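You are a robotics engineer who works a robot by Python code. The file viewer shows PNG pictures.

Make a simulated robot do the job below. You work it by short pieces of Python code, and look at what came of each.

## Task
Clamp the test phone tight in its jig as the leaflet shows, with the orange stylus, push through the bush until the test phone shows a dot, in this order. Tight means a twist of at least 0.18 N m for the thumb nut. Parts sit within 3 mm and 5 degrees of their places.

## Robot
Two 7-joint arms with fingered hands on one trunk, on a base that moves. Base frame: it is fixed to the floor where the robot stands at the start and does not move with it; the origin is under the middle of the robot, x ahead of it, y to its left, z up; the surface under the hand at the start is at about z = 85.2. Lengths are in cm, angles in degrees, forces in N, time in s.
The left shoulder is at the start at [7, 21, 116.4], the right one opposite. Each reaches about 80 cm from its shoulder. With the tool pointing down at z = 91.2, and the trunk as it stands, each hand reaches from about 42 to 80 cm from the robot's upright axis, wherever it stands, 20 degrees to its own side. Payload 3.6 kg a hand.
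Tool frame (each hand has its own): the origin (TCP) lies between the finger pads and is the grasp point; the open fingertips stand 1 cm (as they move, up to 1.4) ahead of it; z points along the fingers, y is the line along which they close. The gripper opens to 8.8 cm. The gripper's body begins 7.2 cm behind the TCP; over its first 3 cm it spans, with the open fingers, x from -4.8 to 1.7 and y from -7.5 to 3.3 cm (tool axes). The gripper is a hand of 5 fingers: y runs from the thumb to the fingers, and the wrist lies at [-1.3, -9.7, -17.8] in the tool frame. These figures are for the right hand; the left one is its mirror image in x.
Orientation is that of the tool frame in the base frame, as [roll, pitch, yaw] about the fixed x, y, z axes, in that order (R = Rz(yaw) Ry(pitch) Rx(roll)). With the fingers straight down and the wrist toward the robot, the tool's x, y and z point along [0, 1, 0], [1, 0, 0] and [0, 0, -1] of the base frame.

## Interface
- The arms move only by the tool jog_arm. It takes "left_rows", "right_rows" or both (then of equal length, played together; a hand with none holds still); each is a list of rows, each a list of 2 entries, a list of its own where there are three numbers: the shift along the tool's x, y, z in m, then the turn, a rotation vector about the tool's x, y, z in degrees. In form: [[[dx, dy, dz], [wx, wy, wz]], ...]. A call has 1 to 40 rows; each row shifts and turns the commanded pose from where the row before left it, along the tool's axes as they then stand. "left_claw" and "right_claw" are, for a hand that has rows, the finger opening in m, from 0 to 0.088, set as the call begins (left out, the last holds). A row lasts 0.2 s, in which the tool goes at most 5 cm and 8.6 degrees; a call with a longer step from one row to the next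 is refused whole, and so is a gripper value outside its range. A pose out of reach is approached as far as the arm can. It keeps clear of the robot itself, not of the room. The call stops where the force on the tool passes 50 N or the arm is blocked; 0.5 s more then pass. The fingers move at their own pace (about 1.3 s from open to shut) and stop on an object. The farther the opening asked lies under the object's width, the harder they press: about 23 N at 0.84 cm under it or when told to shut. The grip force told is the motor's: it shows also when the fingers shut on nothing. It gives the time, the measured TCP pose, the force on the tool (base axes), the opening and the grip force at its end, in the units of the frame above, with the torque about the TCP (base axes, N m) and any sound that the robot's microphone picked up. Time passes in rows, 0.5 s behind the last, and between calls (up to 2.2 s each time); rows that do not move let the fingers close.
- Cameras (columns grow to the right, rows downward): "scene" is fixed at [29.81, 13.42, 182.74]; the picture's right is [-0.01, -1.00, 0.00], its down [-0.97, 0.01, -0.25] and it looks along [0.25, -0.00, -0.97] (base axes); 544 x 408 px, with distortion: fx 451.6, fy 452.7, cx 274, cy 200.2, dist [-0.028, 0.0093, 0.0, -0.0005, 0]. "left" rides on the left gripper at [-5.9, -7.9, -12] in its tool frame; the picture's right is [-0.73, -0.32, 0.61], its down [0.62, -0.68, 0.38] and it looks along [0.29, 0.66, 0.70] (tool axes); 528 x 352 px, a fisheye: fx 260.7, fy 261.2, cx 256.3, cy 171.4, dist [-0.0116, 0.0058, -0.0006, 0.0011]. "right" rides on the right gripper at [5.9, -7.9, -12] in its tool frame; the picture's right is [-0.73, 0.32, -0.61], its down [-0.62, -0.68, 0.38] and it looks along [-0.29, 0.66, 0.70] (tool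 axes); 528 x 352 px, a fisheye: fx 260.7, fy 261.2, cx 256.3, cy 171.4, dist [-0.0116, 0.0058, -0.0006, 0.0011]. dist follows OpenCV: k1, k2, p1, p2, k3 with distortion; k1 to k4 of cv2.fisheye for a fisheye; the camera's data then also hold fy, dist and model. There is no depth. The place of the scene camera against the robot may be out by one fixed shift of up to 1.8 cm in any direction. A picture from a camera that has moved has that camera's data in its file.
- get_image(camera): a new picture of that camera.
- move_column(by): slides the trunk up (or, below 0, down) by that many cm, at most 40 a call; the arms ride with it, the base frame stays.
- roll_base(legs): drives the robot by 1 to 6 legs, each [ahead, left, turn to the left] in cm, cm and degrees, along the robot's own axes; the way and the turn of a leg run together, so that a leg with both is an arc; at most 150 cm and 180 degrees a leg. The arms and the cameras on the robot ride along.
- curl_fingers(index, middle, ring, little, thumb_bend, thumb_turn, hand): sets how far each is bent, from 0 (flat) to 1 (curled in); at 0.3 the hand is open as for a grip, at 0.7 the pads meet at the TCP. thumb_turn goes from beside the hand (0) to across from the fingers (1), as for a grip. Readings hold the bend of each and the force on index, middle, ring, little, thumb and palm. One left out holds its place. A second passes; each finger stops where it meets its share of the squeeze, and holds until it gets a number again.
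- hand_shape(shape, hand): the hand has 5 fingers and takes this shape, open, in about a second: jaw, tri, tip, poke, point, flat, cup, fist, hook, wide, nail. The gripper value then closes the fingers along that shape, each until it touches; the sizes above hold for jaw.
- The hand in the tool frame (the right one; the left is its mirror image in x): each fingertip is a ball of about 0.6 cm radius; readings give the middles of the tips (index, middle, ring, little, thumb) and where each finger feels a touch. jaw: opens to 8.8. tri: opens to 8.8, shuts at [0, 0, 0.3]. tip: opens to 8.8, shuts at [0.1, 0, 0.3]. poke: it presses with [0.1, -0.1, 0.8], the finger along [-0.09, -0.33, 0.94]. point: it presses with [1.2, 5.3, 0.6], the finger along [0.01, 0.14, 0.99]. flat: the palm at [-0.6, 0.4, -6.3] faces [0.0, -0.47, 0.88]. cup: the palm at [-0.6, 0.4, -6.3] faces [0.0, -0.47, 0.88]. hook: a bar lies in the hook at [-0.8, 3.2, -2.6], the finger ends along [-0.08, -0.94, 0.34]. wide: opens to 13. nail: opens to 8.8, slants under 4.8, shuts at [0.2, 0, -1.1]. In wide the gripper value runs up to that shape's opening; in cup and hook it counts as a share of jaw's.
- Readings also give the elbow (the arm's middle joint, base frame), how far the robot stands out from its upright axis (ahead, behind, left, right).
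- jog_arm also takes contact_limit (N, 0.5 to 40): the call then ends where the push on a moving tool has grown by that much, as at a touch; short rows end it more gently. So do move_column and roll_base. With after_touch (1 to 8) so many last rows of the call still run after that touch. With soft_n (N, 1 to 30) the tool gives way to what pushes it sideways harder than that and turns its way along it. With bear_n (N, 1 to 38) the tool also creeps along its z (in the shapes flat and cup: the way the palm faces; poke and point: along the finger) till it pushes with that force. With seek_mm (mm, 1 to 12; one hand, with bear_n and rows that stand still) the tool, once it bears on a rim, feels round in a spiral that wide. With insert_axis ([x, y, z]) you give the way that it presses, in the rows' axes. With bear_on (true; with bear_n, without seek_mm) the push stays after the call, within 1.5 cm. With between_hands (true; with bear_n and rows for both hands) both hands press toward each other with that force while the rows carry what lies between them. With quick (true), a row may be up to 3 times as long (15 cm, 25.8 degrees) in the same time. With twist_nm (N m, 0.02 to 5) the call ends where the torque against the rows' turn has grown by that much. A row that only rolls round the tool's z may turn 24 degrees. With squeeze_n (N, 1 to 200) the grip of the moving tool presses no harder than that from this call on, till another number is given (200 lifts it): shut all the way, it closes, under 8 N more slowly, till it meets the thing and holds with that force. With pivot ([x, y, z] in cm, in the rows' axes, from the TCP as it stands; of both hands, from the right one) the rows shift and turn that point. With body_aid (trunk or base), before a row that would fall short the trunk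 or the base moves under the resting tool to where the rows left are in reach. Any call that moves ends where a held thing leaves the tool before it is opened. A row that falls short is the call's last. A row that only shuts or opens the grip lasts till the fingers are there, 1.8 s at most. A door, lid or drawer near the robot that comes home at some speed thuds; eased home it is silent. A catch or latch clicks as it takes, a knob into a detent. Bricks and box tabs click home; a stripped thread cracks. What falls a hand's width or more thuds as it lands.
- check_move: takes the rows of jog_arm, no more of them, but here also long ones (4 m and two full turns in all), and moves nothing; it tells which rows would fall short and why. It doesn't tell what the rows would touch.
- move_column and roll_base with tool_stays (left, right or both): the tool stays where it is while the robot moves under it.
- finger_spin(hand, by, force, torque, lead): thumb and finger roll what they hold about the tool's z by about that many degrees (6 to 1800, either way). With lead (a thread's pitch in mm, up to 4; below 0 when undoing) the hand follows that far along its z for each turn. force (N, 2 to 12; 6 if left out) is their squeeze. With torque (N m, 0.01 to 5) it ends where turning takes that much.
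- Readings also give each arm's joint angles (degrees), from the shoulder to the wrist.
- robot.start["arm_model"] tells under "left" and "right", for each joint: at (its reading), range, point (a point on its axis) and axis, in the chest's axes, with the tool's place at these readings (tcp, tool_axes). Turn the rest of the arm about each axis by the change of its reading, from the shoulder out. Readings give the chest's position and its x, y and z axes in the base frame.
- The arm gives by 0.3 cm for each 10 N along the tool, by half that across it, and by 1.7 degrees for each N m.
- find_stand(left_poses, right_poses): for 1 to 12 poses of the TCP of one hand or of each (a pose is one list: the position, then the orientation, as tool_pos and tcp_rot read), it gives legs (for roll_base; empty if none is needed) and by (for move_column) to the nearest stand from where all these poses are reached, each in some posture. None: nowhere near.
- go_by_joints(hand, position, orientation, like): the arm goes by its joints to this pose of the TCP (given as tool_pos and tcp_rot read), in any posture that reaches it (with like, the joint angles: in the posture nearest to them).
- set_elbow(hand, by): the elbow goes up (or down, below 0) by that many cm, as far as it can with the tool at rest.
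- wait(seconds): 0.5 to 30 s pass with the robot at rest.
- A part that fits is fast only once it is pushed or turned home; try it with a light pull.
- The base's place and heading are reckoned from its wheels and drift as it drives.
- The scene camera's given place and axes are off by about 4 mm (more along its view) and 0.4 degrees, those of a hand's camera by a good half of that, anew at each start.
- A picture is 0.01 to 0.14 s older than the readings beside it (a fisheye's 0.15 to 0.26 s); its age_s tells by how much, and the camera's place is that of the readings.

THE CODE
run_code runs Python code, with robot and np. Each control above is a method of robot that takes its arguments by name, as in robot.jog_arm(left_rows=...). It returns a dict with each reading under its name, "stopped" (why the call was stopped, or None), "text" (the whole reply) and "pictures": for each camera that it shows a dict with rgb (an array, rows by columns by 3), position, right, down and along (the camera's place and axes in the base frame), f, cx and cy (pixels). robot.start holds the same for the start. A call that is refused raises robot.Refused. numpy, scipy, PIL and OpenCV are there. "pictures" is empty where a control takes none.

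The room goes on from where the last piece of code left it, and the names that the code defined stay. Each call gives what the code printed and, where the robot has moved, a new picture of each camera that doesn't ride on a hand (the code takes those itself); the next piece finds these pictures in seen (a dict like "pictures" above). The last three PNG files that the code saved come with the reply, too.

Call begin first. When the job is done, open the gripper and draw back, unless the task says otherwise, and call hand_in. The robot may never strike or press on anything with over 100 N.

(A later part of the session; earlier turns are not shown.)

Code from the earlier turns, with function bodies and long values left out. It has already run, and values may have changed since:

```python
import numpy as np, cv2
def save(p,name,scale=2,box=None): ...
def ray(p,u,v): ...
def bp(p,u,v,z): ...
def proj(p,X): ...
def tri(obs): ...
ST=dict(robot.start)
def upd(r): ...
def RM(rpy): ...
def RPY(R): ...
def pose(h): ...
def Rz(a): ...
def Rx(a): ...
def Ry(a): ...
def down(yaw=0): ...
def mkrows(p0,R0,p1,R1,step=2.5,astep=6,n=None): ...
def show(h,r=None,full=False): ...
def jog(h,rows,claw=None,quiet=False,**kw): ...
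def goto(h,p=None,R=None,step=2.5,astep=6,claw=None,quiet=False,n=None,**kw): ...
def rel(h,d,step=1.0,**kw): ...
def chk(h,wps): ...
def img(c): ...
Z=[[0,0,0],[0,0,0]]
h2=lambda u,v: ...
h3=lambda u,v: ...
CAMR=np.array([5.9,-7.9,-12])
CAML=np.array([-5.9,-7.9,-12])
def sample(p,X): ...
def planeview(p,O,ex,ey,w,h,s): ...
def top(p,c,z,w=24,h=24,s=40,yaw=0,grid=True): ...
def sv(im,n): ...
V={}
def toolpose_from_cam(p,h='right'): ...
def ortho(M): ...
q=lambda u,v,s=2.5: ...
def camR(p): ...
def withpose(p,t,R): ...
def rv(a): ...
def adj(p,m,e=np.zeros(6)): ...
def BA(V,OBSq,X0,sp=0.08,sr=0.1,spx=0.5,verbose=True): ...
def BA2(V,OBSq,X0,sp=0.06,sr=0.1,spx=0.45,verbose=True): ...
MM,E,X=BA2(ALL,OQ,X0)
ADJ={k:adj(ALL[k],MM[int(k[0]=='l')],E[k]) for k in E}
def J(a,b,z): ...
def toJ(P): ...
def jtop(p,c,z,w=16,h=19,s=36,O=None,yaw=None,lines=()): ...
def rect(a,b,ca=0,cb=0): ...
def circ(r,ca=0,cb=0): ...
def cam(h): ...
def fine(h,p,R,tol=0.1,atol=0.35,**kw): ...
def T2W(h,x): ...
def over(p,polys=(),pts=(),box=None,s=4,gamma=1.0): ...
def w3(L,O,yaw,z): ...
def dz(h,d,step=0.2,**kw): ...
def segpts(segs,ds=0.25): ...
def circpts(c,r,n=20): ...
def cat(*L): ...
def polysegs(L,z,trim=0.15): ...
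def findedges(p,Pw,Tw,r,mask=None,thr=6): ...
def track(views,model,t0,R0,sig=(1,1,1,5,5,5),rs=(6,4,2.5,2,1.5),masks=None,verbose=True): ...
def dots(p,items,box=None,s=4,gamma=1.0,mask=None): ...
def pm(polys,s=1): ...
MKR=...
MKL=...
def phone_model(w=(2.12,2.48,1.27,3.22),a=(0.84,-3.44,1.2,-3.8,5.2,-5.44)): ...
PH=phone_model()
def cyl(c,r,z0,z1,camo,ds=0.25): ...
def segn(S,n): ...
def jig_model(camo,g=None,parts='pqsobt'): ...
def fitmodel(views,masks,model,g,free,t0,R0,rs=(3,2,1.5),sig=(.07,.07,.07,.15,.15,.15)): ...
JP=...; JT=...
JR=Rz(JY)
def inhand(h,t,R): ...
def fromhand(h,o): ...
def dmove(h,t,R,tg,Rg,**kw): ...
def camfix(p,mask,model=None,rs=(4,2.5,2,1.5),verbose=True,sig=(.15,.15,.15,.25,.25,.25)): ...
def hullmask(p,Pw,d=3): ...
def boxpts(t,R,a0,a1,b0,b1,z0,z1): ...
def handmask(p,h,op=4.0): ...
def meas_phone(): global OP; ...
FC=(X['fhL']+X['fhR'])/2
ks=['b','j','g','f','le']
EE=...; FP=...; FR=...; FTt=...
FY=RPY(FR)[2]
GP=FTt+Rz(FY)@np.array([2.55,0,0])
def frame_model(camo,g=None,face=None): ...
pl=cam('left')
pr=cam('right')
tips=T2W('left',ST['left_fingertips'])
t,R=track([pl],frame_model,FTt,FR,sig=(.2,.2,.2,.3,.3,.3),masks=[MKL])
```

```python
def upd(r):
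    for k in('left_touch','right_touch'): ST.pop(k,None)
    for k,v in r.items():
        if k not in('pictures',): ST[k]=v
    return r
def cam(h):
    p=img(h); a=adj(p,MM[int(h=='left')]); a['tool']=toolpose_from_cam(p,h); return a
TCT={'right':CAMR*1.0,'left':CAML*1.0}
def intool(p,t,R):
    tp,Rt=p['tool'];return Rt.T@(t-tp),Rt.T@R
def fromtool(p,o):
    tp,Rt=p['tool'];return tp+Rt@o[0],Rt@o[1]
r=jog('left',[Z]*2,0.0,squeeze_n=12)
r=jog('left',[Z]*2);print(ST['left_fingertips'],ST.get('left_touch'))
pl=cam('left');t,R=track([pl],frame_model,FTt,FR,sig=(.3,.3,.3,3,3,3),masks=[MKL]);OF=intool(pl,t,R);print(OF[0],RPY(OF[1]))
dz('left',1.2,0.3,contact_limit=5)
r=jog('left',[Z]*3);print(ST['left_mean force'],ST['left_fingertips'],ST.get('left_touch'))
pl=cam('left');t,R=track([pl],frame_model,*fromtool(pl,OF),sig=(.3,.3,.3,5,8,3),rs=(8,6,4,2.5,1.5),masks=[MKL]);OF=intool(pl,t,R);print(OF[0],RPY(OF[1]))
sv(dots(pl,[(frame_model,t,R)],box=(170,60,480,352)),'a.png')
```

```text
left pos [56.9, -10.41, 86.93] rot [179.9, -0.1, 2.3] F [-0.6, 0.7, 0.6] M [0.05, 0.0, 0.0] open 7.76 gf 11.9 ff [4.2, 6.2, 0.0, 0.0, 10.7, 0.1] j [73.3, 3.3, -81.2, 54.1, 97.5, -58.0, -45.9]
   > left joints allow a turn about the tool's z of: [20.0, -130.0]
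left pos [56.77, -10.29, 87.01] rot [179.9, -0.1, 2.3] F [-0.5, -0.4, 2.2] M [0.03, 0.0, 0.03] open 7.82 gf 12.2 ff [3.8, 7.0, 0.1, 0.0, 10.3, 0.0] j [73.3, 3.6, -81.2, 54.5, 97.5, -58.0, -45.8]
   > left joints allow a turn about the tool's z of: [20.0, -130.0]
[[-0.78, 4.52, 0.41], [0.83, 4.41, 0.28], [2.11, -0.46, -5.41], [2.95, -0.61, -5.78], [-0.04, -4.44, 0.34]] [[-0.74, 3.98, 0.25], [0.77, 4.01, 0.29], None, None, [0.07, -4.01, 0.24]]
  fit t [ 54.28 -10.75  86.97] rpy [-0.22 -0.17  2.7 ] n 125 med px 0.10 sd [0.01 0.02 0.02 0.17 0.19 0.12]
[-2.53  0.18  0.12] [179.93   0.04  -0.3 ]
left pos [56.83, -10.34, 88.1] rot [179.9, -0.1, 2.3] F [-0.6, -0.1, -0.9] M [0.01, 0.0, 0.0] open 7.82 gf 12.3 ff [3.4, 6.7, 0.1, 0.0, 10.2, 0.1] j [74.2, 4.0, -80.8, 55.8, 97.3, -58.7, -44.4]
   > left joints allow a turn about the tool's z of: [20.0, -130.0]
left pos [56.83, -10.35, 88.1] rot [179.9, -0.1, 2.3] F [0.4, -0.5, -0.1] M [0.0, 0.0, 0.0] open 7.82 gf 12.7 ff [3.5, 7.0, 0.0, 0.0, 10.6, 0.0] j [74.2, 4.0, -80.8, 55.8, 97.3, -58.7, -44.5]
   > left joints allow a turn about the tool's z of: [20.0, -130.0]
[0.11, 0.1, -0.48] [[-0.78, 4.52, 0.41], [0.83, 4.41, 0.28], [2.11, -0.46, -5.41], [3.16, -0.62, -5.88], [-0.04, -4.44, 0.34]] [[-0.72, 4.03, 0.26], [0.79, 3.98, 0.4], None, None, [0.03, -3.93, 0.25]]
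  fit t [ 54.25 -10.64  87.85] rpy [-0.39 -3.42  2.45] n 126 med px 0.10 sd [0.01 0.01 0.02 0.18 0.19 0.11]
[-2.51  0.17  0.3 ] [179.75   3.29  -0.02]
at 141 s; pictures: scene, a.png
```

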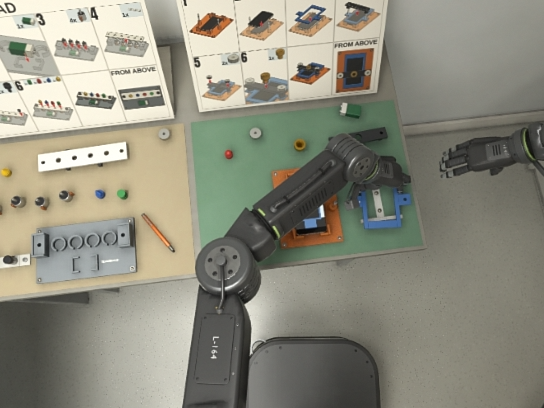

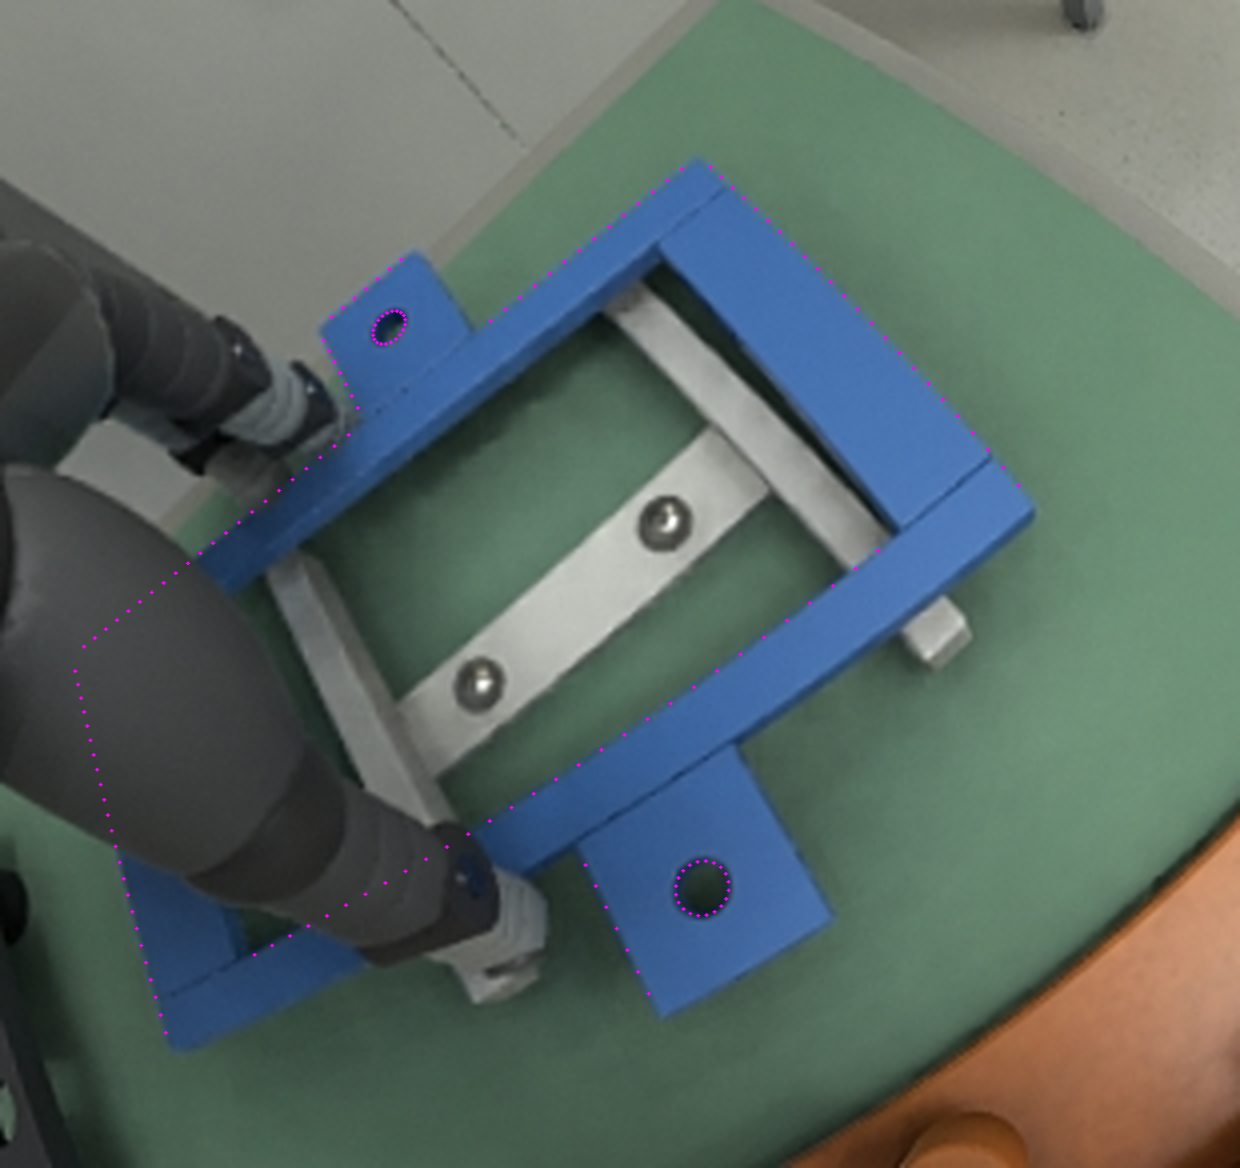

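```python
dz('left',6.6,0.8,quiet=True)
pl=cam('left');t,R=track([pl],frame_model,*fromtool(pl,OF),sig=(.3,.3,.3,5,8,3),rs=(8,6,4,2.5,1.5),masks=[MKL]);OF=intool(pl,t,R);print(OF[0],RPY(OF[1]))
SC=J(JP['sa'],0,0);ZS=JT[2]+JP['sz'];print(SC,ZS)
dmove('left',t,R,J(JP['sa'],0,94.3),JR,step=1.2)
goto('right',[57,-14,97],down(90),quiet=True)
def jig_ph(camo):
    A=jig_model(camo,parts='pstob');P,T=PH
    return cat(A,(P+np.array([0.04,0.03,87.85-JT[2]]),T))
def framemask(p,t,R):
    g=FP;m=np.zeros((352,528),bool)
    for b in((g['a0'],g['a1'],3.1,4),(g['a0'],g['a1'],-4,-3.1),(g['a0'],g['w0'],-4,4),(g['w1'],g['a1'],-4,4),(-1.2,1.2,4,6.6),(-1.2,1.2,-6.6,-4)):
        m|=hullmask(p,boxpts(t,R,*b,-.6,0),2)
    return m
def meas_frame(rs=(8,6,4,2.5,1.5)):
    global OF,pl,pr
    pl=cam('left');pr=cam('right')
    t,R=track([pl],frame_model,*fromtool(pl,OF),sig=(.3,.3,.3,5,8,3),rs=rs,masks=[MKL],verbose=False);OF=intool(pl,t,R);print('inhand',OF[0],RPY(OF[1]))
    hm=handmask(pr,'left',4.5);o=pl
    pl=camfix(pl,MKL|framemask(pl,t,R),jig_ph);pr=camfix(pr,MKR|framemask(pr,t,R)|hm,jig_ph)
    dR=camR(pl)@camR(o).T;t=pl['position']+dR@(t-o['position']);R=dR@R
    print('left only',toJ(t)-[JP['sa'],0,0],RPY(JR.T@R))
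    t,R=track([pl,pr],frame_model,t,R,masks=[MKL,MKR|hm],sig=(.3,.3,.3,2,2,2),rs=(3,2,1.5))
    print('both',toJ(t)-[JP['sa'],0,0],RPY(JR.T@R))
    for sg in(1,-1):
        hb=t+R@np.array([0,sg*5.4,-.6]);print(' hole',sg,'bottom minus stud top',toJ(hb)-[JP['sa'],sg*JP['sb'],ZS])
    sv(dots(pl,[(frame_model,t,R),(jig_ph,JT,JR)],box=(170,60,480,352)),'a.png');sv(dots(pr,[(frame_model,t,R),(jig_ph,JT,JR)],box=(130,30,330,210),s=6),'b.png')
    return t,R
t,R=meas_frame()
```

```text
fit t [ 54.04 -10.58  94.34] rpy [ 0.18 -3.67  2.48] n 128 med px 0.14 sd [0.01 0.01 0.02 0.18 0.2  0.12]
[-2.51  0.15  0.31] [-179.71    3.64   -0.14]
[52.35  5.07  0.  ] 91.63012840397224
left pos [55.17, 5.43, 94.54] rot [179.7, 3.5, 6.2] F [-0.9, -0.5, -0.8] M [-0.03, 0.02, 0.01] open 7.78 gf 12.0 ff [3.1, 6.8, 0.0, 0.0, 10.1, 0.0] j [77.2, 31.8, -77.0, 80.4, 104.1, -66.5, -40.1]
   > left joints allow a turn about the tool's z of: [30.0, -160.0]
inhand [-2.52  0.13  0.29] [-179.45    2.21   -0.22]
  fit t [53.72  5.09 86.06] rpy [-0.11 -0.2   6.74] n 208 med px 0.17 sd [0.01 0.01 0.03 0.16 0.17 0.1 ]
  fit t [53.62  5.26 86.2 ] rpy [ 0.05 -0.06  6.73] n 279 med px 0.11 sd [0.01 0.05 0.04 0.21 0.15 0.12]
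left only [ 0.21  0.06 94.46] [ 0.39  1.42 -0.01]
  fit t [52.55  5.17 94.47] rpy [0.46 1.51 6.72] n 252 med px 0.14 sd [0.01 0.01 0.01 0.13 0.16 0.1 ]
both [ 0.21  0.07 94.47] [0.46 1.51 0.01]
 hole 1 bottom minus stud top [0.2  0.06 2.29]
 hole -1 bottom minus stud top [0.2  0.08 2.2 ]
at 149 s; pictures: scene, a.png, b.png
```

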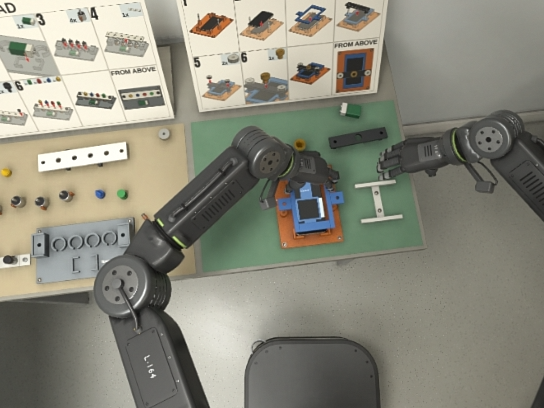

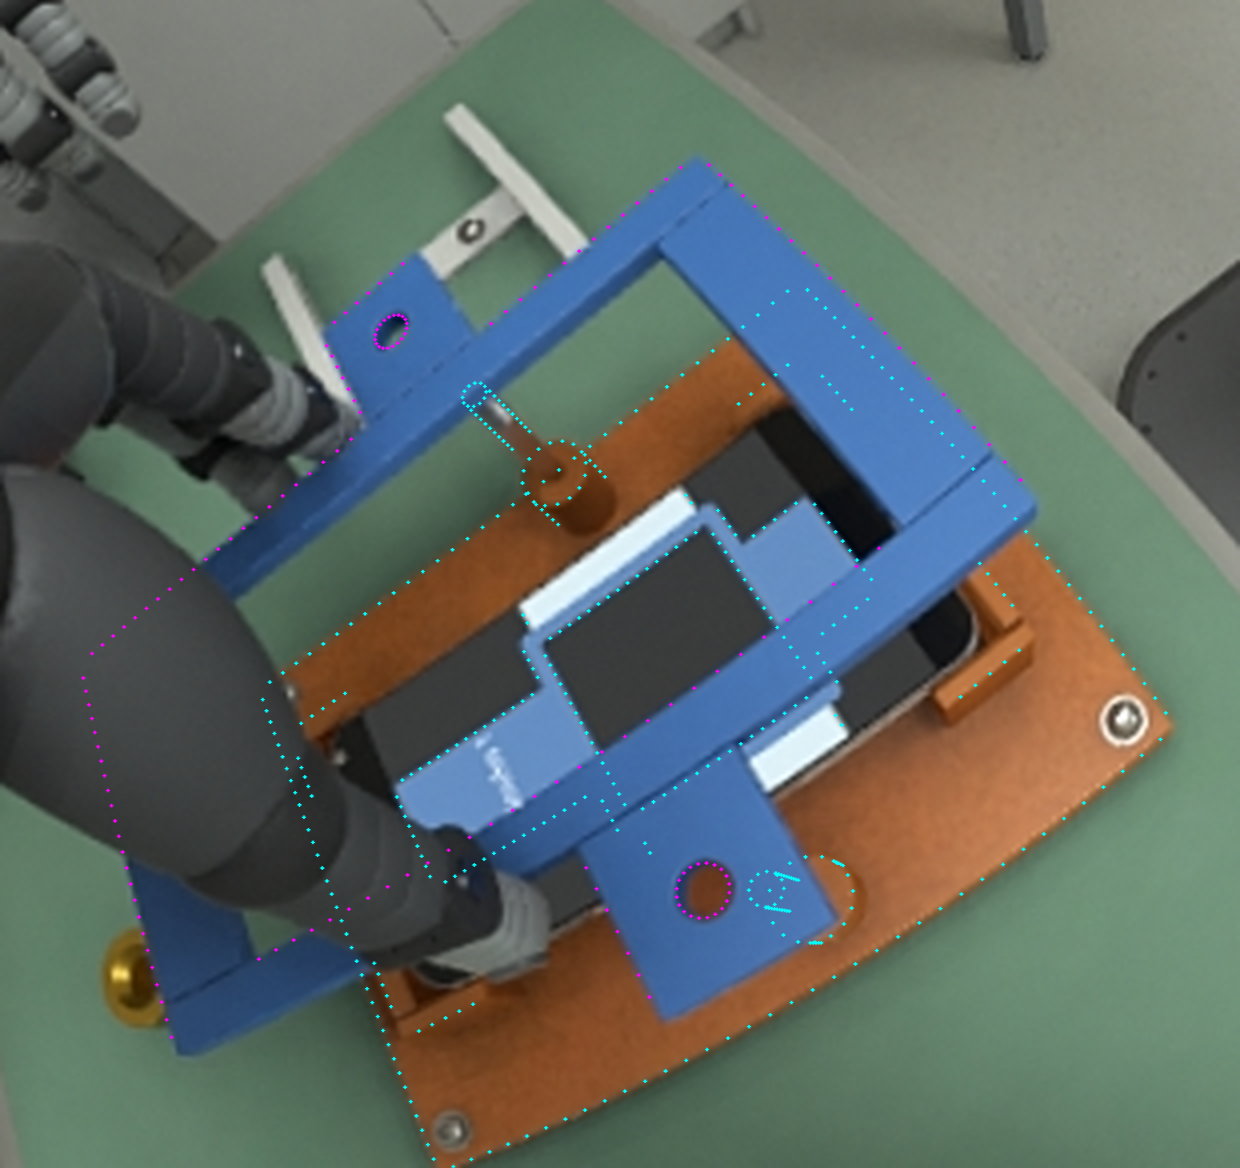

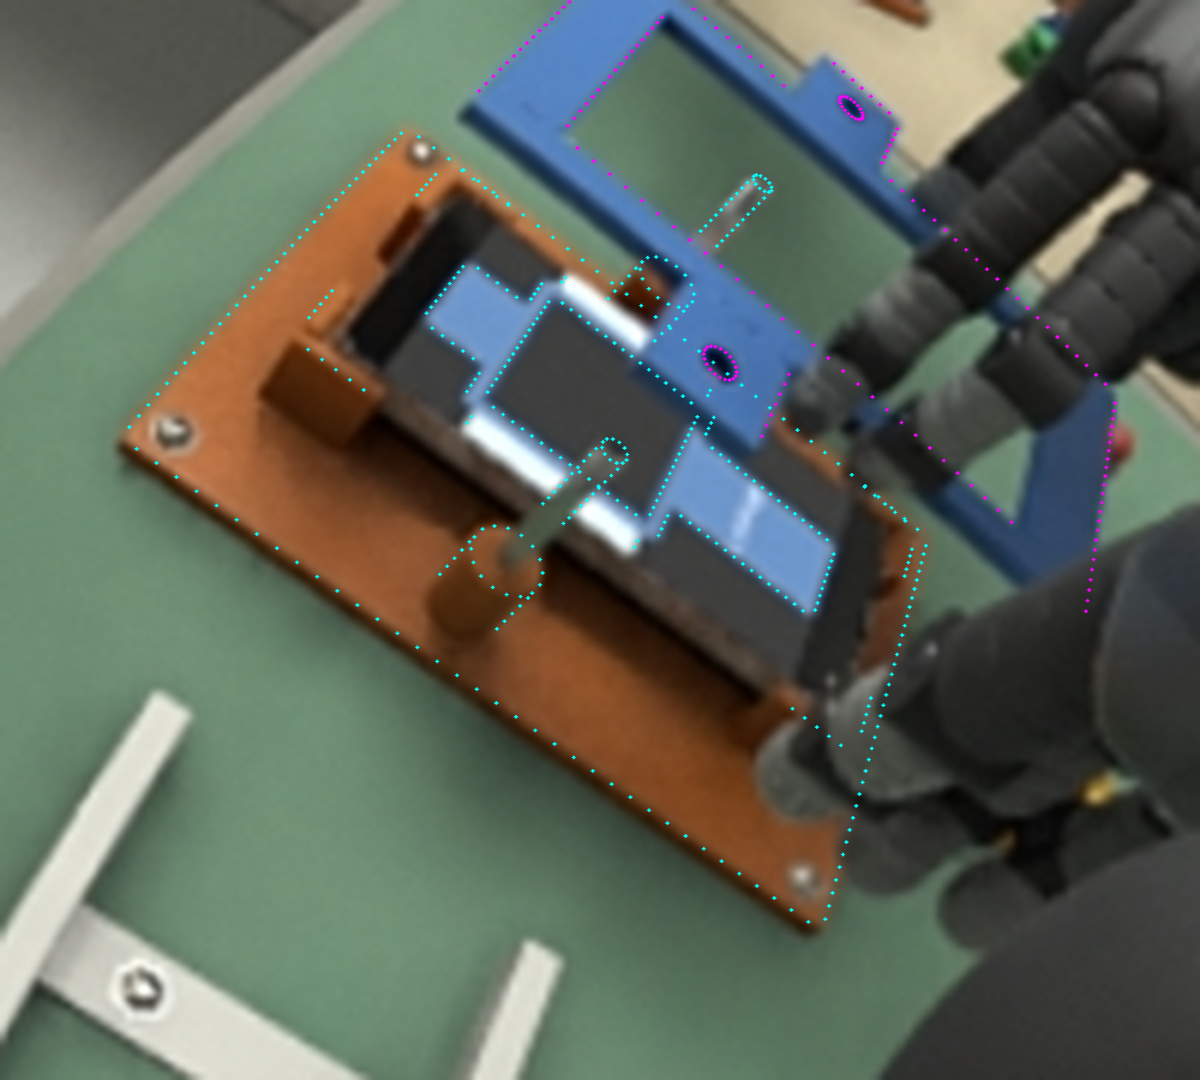

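```python
dmove('left',t,R,J(JP['sa'],0,ZS+0.6+0.3),JR,step=0.4,astep=0.5)
jog('left',[Z]*2,quiet=True)
t,R=meas_frame(rs=(4,2.5,1.5))
```

```text
left pos [54.91, 5.31, 92.6] rot [179.7, 2.4, 6.5] F [0.7, 0.1, -0.4] M [0.03, -0.01, -0.01] open 7.88 gf 11.8 ff [3.0, 6.5, 0.0, 0.0, 9.6, 0.1] j [76.6, 32.5, -78.9, 81.8, 103.3, -63.3, -40.4]
   > left joints allow a turn about the tool's z of: [40.0, -160.0]
inhand [-2.51  0.14  0.3 ] [-179.37    2.39   -0.24]
  fit t [53.7   5.26 86.14] rpy [-0.06 -0.14  6.81] n 184 med px 0.17 sd [0.01 0.01 0.02 0.15 0.17 0.11]
  fit t [53.62  5.32 86.12] rpy [-0.02 -0.04  6.7 ] n 167 med px 0.09 sd [0.01 0.06 0.06 0.21 0.18 0.14]
left only [-0.   -0.05 92.46] [0.3  0.22 0.01]
  fit t [52.35  5.04 92.47] rpy [0.39 0.3  6.76] n 247 med px 0.14 sd [0.01 0.01 0.01 0.13 0.16 0.1 ]
both [-0.   -0.03 92.47] [0.39 0.3  0.05]
 hole 1 bottom minus stud top [-0.01 -0.04  0.28]
 hole -1 bottom minus stud top [ 0.   -0.02  0.21]
at 151 s; pictures: scene, a.png, b.png
```

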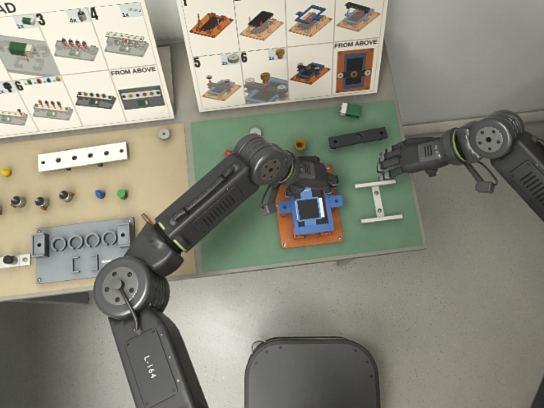

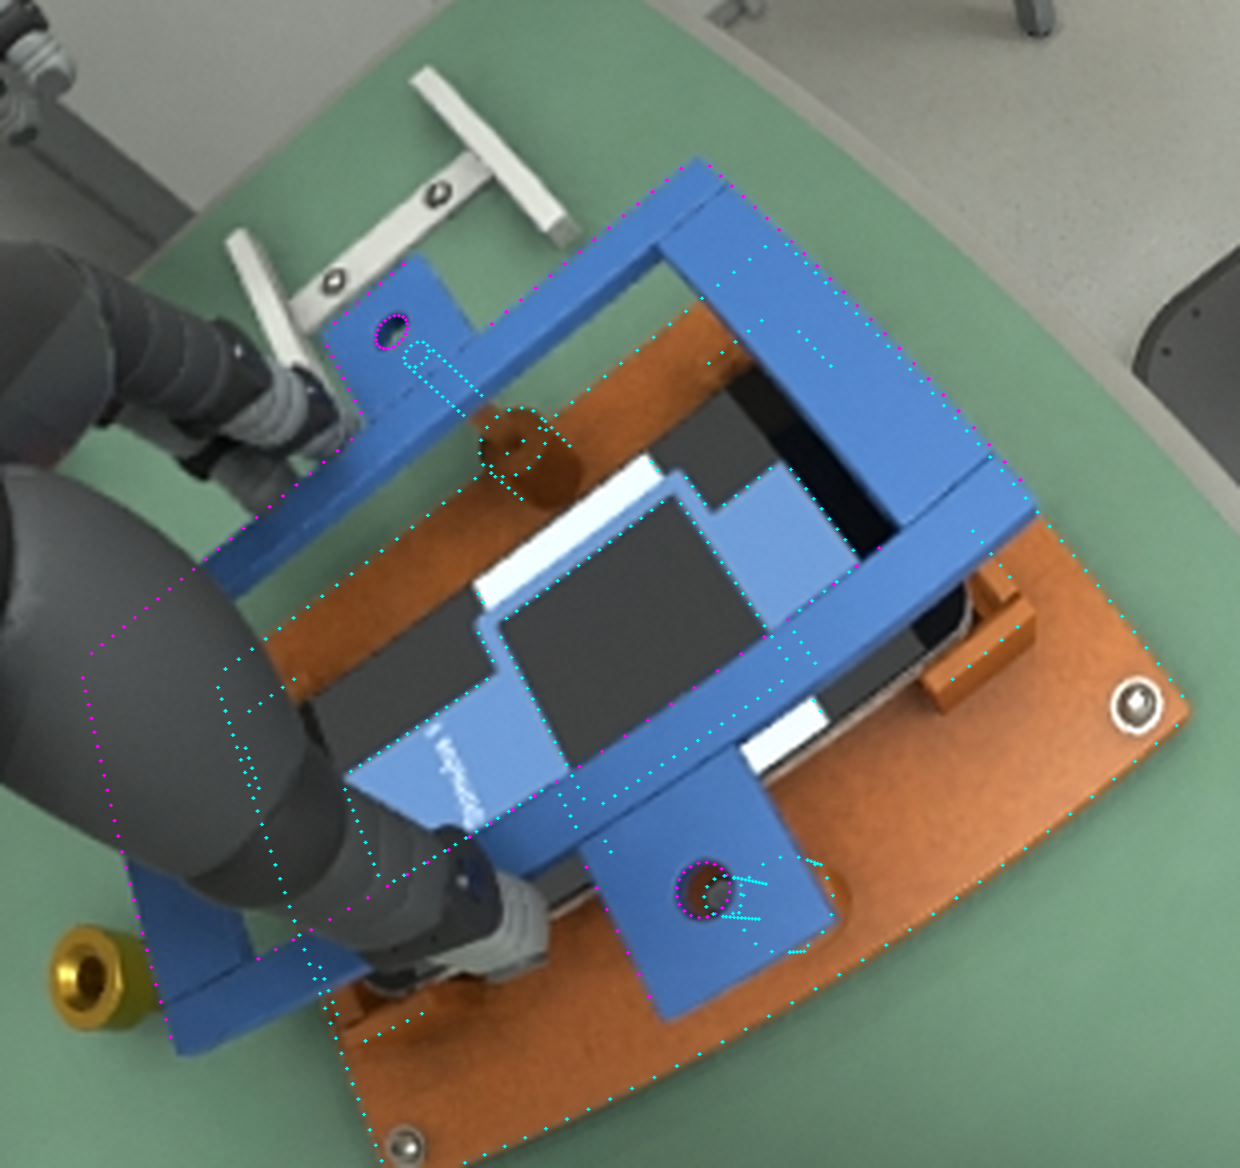

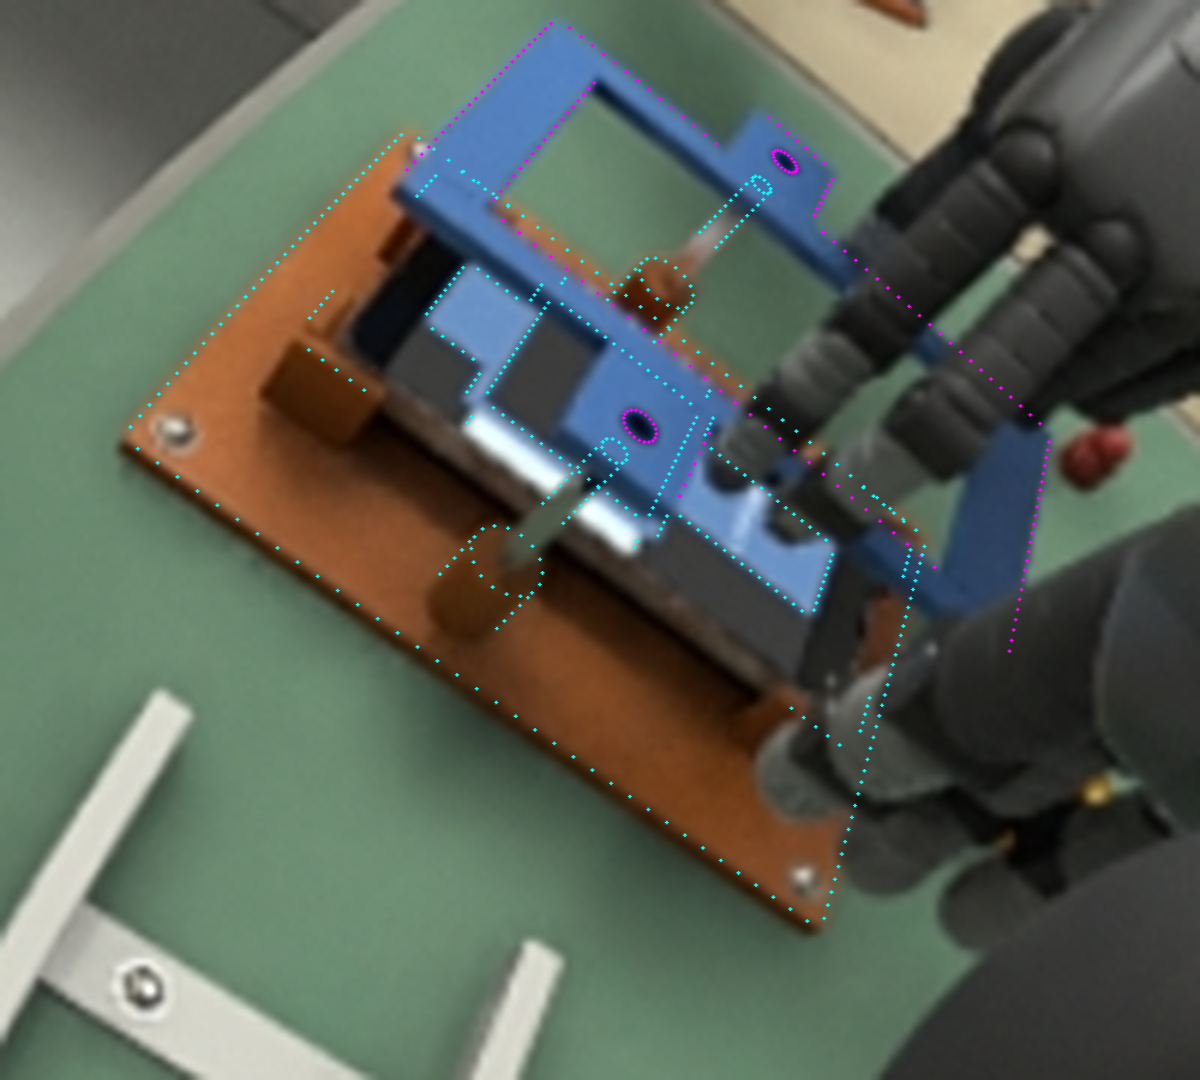

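```python
r=dz('left',-1.0,0.1,contact_limit=2.5)
t,R=meas_frame(rs=(6,4,2.5,1.5))
```

```text
left pos [55.04, 5.25, 91.59] rot [179.7, 2.4, 6.5] F [0.0, -0.5, -0.4] M [0.01, 0.02, 0.02] open 7.88 gf 11.8 ff [4.0, 6.1, 0.1, 0.0, 10.2, 0.1] j [75.5, 32.2, -79.0, 81.3, 102.8, -62.6, -41.1]
   > left joints allow a turn about the tool's z of: [40.0, -170.0]
inhand [-2.53  0.12  0.44] [-179.29    4.67   -0.78]
  fit t [53.67  5.19 85.95] rpy [-0.07 -0.11  6.81] n 168 med px 0.23 sd [0.01 0.01 0.02 0.17 0.16 0.12]
  fit t [53.62  5.3  86.17] rpy [ 0.19 -0.06  6.7 ] n 177 med px 0.15 sd [0.02 0.06 0.06 0.19 0.19 0.14]
left only [-0.   -0.05 91.35] [ 0.44 -2.15  0.61]
  fit t [52.36  5.05 91.39] rpy [ 0.63 -1.81  7.21] n 230 med px 0.14 sd [0.01 0.01 0.01 0.14 0.17 0.12]
both [ 0.01 -0.02 91.39] [ 0.63 -1.81  0.5 ]
 hole 1 bottom minus stud top [-0.02 -0.03 -0.79]
 hole -1 bottom minus stud top [ 0.08 -0.01 -0.9 ]
at 153 s; pictures: scene, a.png, b.png
```

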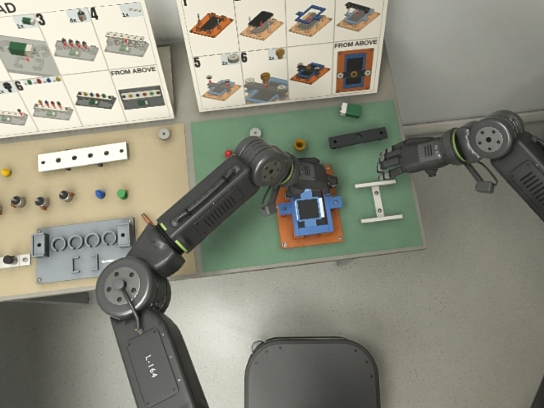

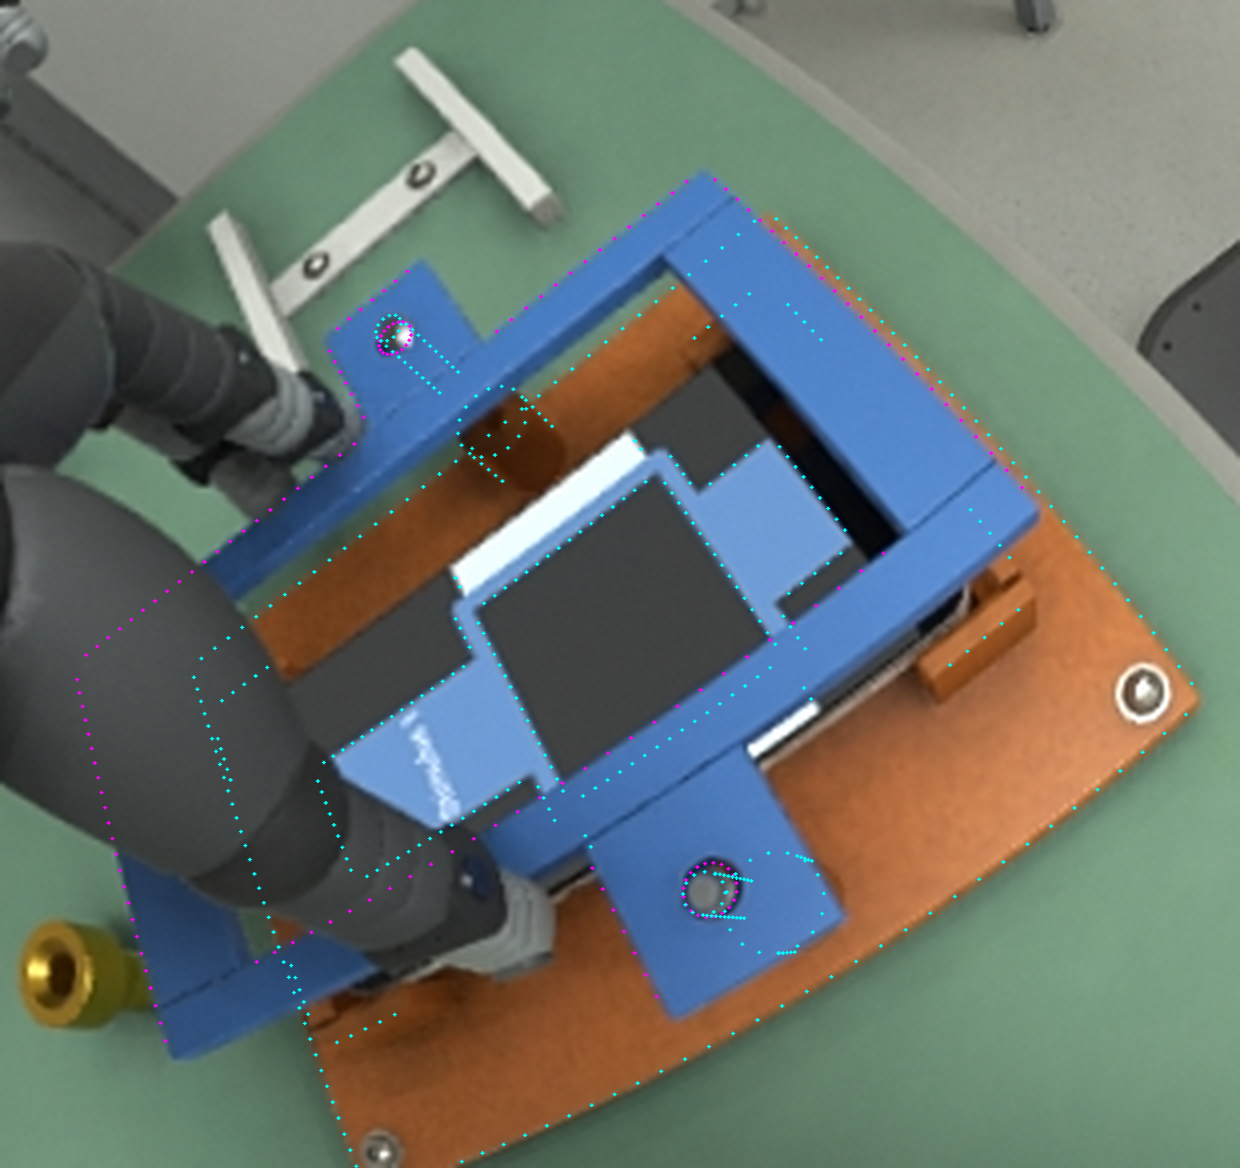

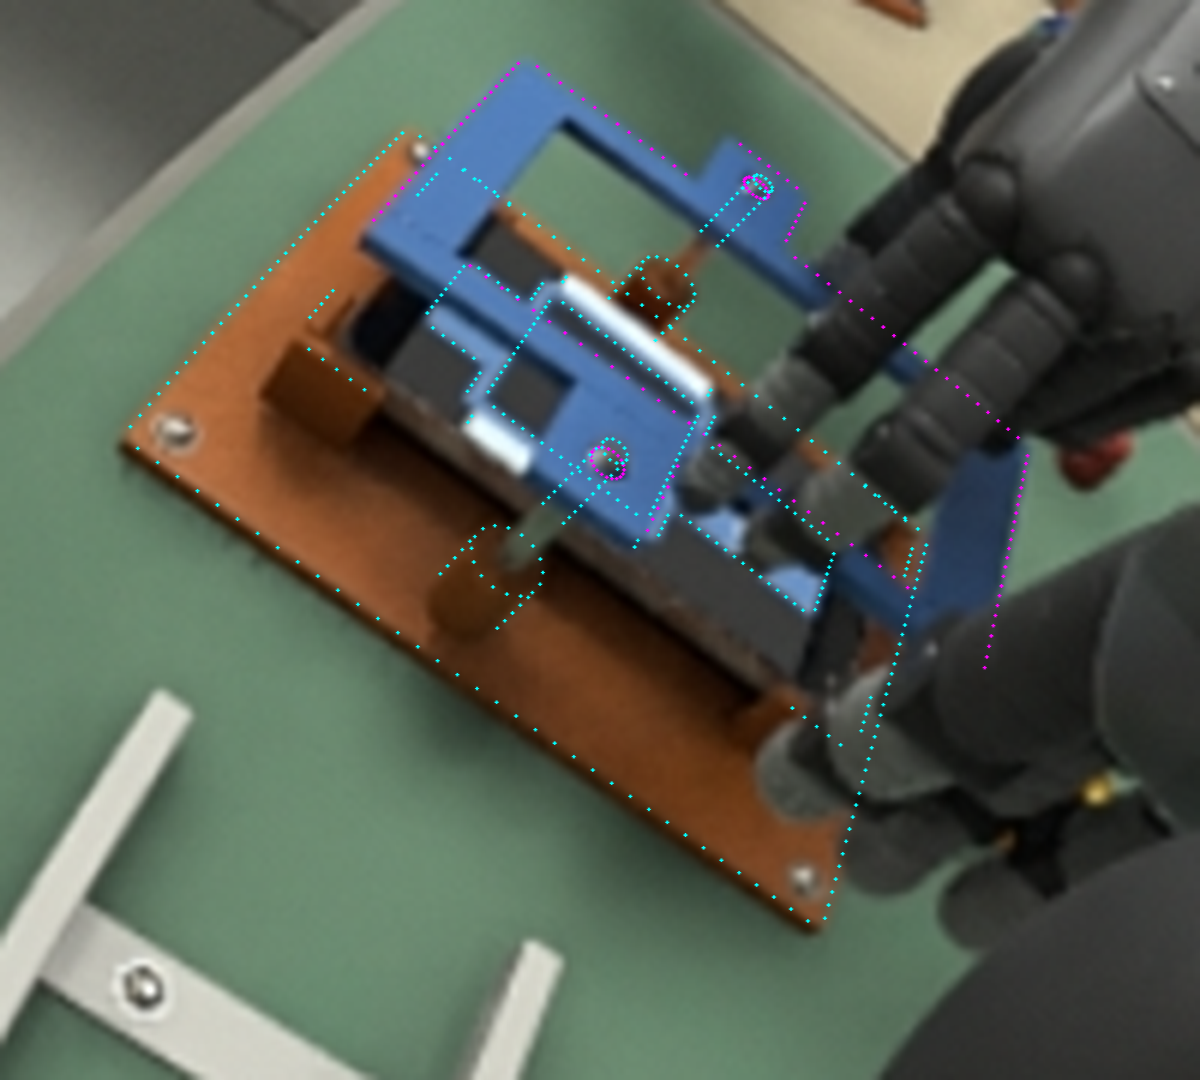

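```python
r=dz('left',-2.0,0.2,contact_limit=3.5)
if not r['stopped']: r=dz('left',-1.3,0.1,contact_limit=3.5)
t,R=meas_frame(rs=(10,8,6,4,2.5,1.5))
```

```text
left pos [54.9, 5.48, 89.53] rot [179.6, 2.4, 6.4] F [-0.9, -0.9, -0.5] M [-0.01, 0.0, 0.0] open 7.88 gf 11.6 ff [2.9, 7.1, 0.0, 0.1, 9.9, 0.1] j [73.4, 32.0, -79.3, 80.6, 101.8, -61.2, -42.3]
   > left joints allow a turn about the tool's z of: [40.0, -170.0]
left pos [54.83, 5.33, 88.55] rot [179.5, 2.3, 6.5] F [1.2, 0.3, 0.5] M [-0.01, 0.02, -0.01] open 7.84 gf 11.8 ff [3.0, 6.7, 0.0, 0.0, 10.2, 0.0] j [72.2, 31.6, -79.3, 79.7, 101.4, -60.5, -43.3] STOPPED: stopped in row 13 (left hand): the force on the tool changed by as much as was asked; the commanded pose now lies on the row's line, as far along as the tool got
   > left joints allow a turn about the tool's z of: [40.0, -170.0]
   > stopped in row 13 (left hand): the force on the tool changed by as much as was asked; the commanded pose now lies on the row's line, as far along as the tool got
inhand [-2.56  0.13  0.34] [-179.74    2.79   -0.65]
  fit t [53.58  5.11 86.11] rpy [-0.16 -0.19  6.75] n 215 med px 0.24 sd [0.01 0.01 0.02 0.16 0.12 0.08]
  fit t [53.62  5.32 86.13] rpy [-0.01 -0.06  6.72] n 155 med px 0.13 sd [0.02 0.06 0.06 0.21 0.18 0.15]
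left only [-0.08 -0.07 88.35] [-0.04 -0.27  0.39]
  fit t [52.3   5.01 88.38] rpy [0.23 0.08 6.98] n 234 med px 0.12 sd [0.01 0.01 0.01 0.14 0.17 0.11]
both [-0.06 -0.06 88.38] [0.23 0.08 0.27]
 hole 1 bottom minus stud top [-0.09 -0.06 -3.83]
 hole -1 bottom minus stud top [-0.04 -0.04 -3.87]
at 159 s; pictures: scene, a.png, b.png
```

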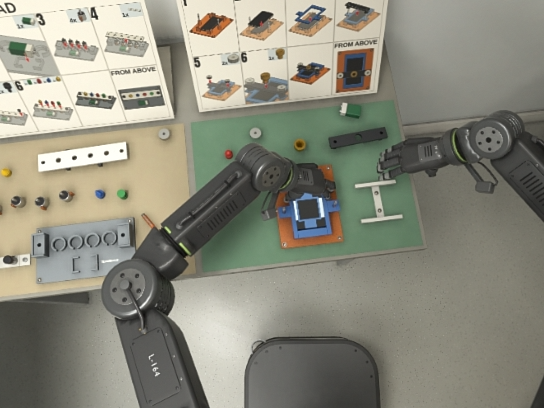

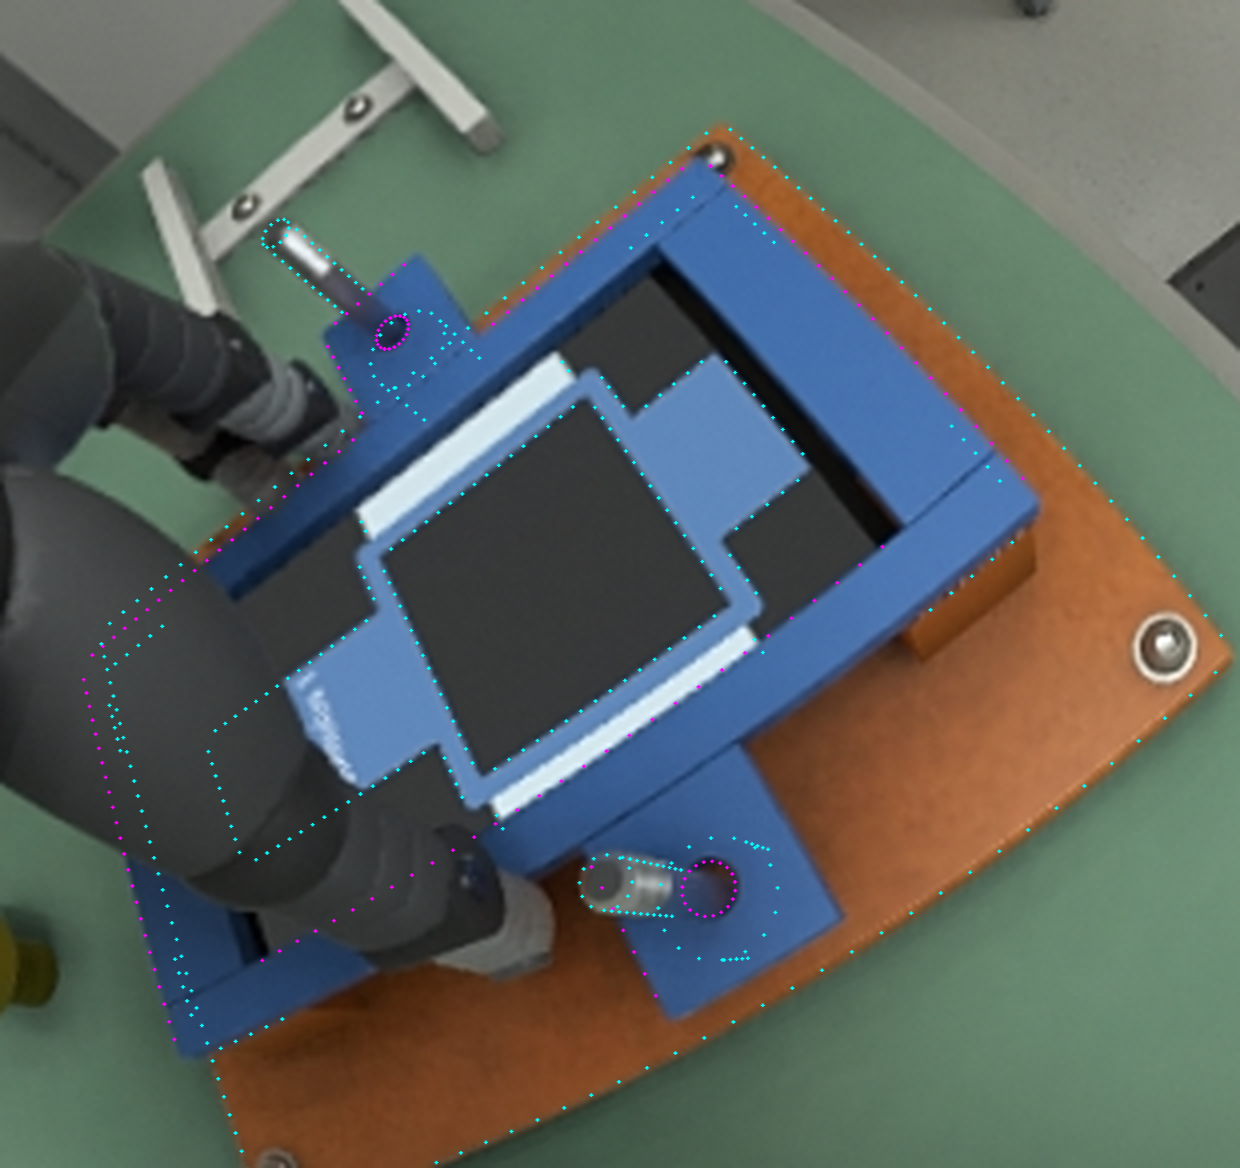

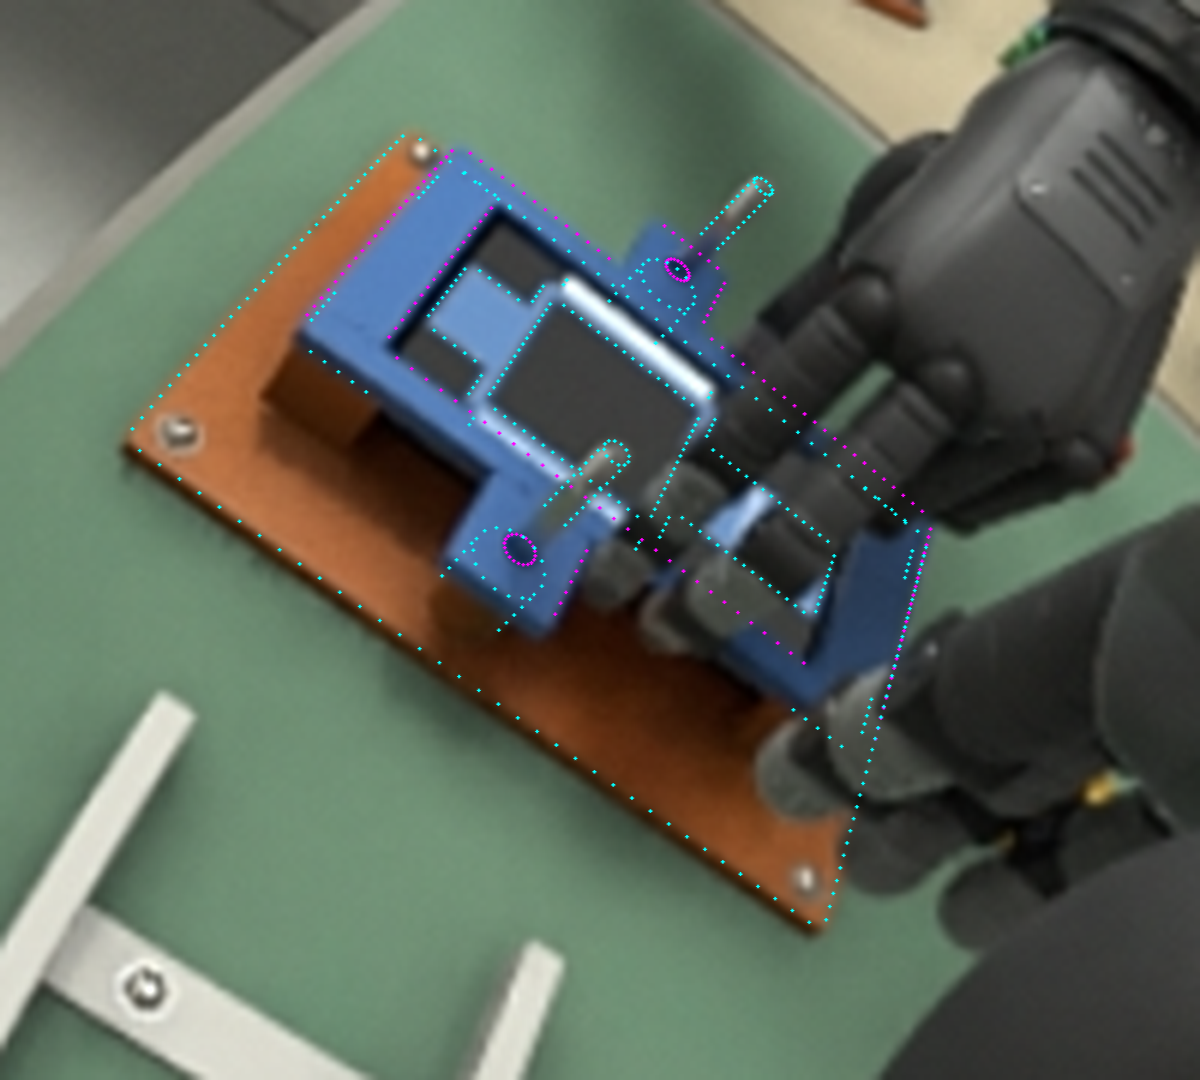

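```python
r=jog('left',[Z]*3,0.088)
rel('left',[0.15,0,0.3],quiet=True)
dz('left',2,0.3,contact_limit=4,quiet=True)
dz('left',6,1.0,quiet=True)
goto('left',[56,22,98],down(-70))
BC=(X['bhL']+X['bhR'])/2; d=X['bhL']-X['bhR']; BY=np.degrees(np.arctan2(d[1],d[0]))-90; print(BC,BY)
goto('right',[62,-12,97],down(40),quiet=True)
goto('right',[68,-12,94],down(12));V['k']=cam('right')
goto('right',[62,-9,93],down(12));V['m']=cam('right')
sv(np.vstack([(255*(jtop(p,(0,0),87.6,16,5,80,O=BC,yaw=BY)/255.)**.7).astype(np.uint8) for p in(ADJ['a'],V['k'],V['m'])]),'a.png')
sv(over(V['m'],box=(120,80,300,240),s=7,gamma=.7),'b.png')
```

```text
left pos [54.84, 5.3, 88.54] rot [179.6, 2.3, 6.5] F [-0.6, 0.3, -0.2] M [0.0, -0.01, -0.02] open 8.18 gf 0.2 ff [0.1, 0.0, 0.0, 0.1, 0.0, 0.1] j [72.3, 31.6, -79.3, 79.7, 101.3, -60.5, -43.3]
   > left joints allow a turn about the tool's z of: [40.0, -170.0]
left pos [56.04, 21.83, 97.94] rot [179.5, 0.0, 19.9] F [-0.1, -0.2, 0.1] M [0.02, -0.01, 0.02] open 8.56 gf 0.0 ff [0.0, 0.1, 0.1, 0.0, 0.0, 0.0] j [77.8, 53.4, -72.1, 86.0, 106.5, -68.4, -42.3]
   > left joints allow a turn about the tool's z of: [30.0, -160.0]
[69.   -6.65 87.57] 12.075962656215395
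right pos [68.07, -12.06, 93.86] rot [-179.7, 0.1, 102.3] F [-0.4, -0.1, -0.1] M [-0.01, -0.01, -0.03] open 8.31 gf 0.0 ff [0.1, 0.1, 0.0, 0.0, 0.0, 0.0] j [99.3, 25.4, -115.0, 71.1, 79.8, -43.0, 43.3]
   > right joints allow a turn about the tool's z of: [80.0, -60.0]
right pos [61.89, -8.85, 92.99] rot [179.7, -0.2, 101.7] F [0.1, -0.4, -0.1] M [0.0, 0.01, -0.02] open 8.31 gf 0.1 ff [0.1, 0.0, 0.1, 0.1, 0.0, 0.0] j [102.0, 28.9, -117.6, 90.4, 64.7, -46.2, 65.7]
   > right joints allow a turn about the tool's z of: [90.0, -90.0]
at 177 s; pictures: scene, a.png, b.png
```

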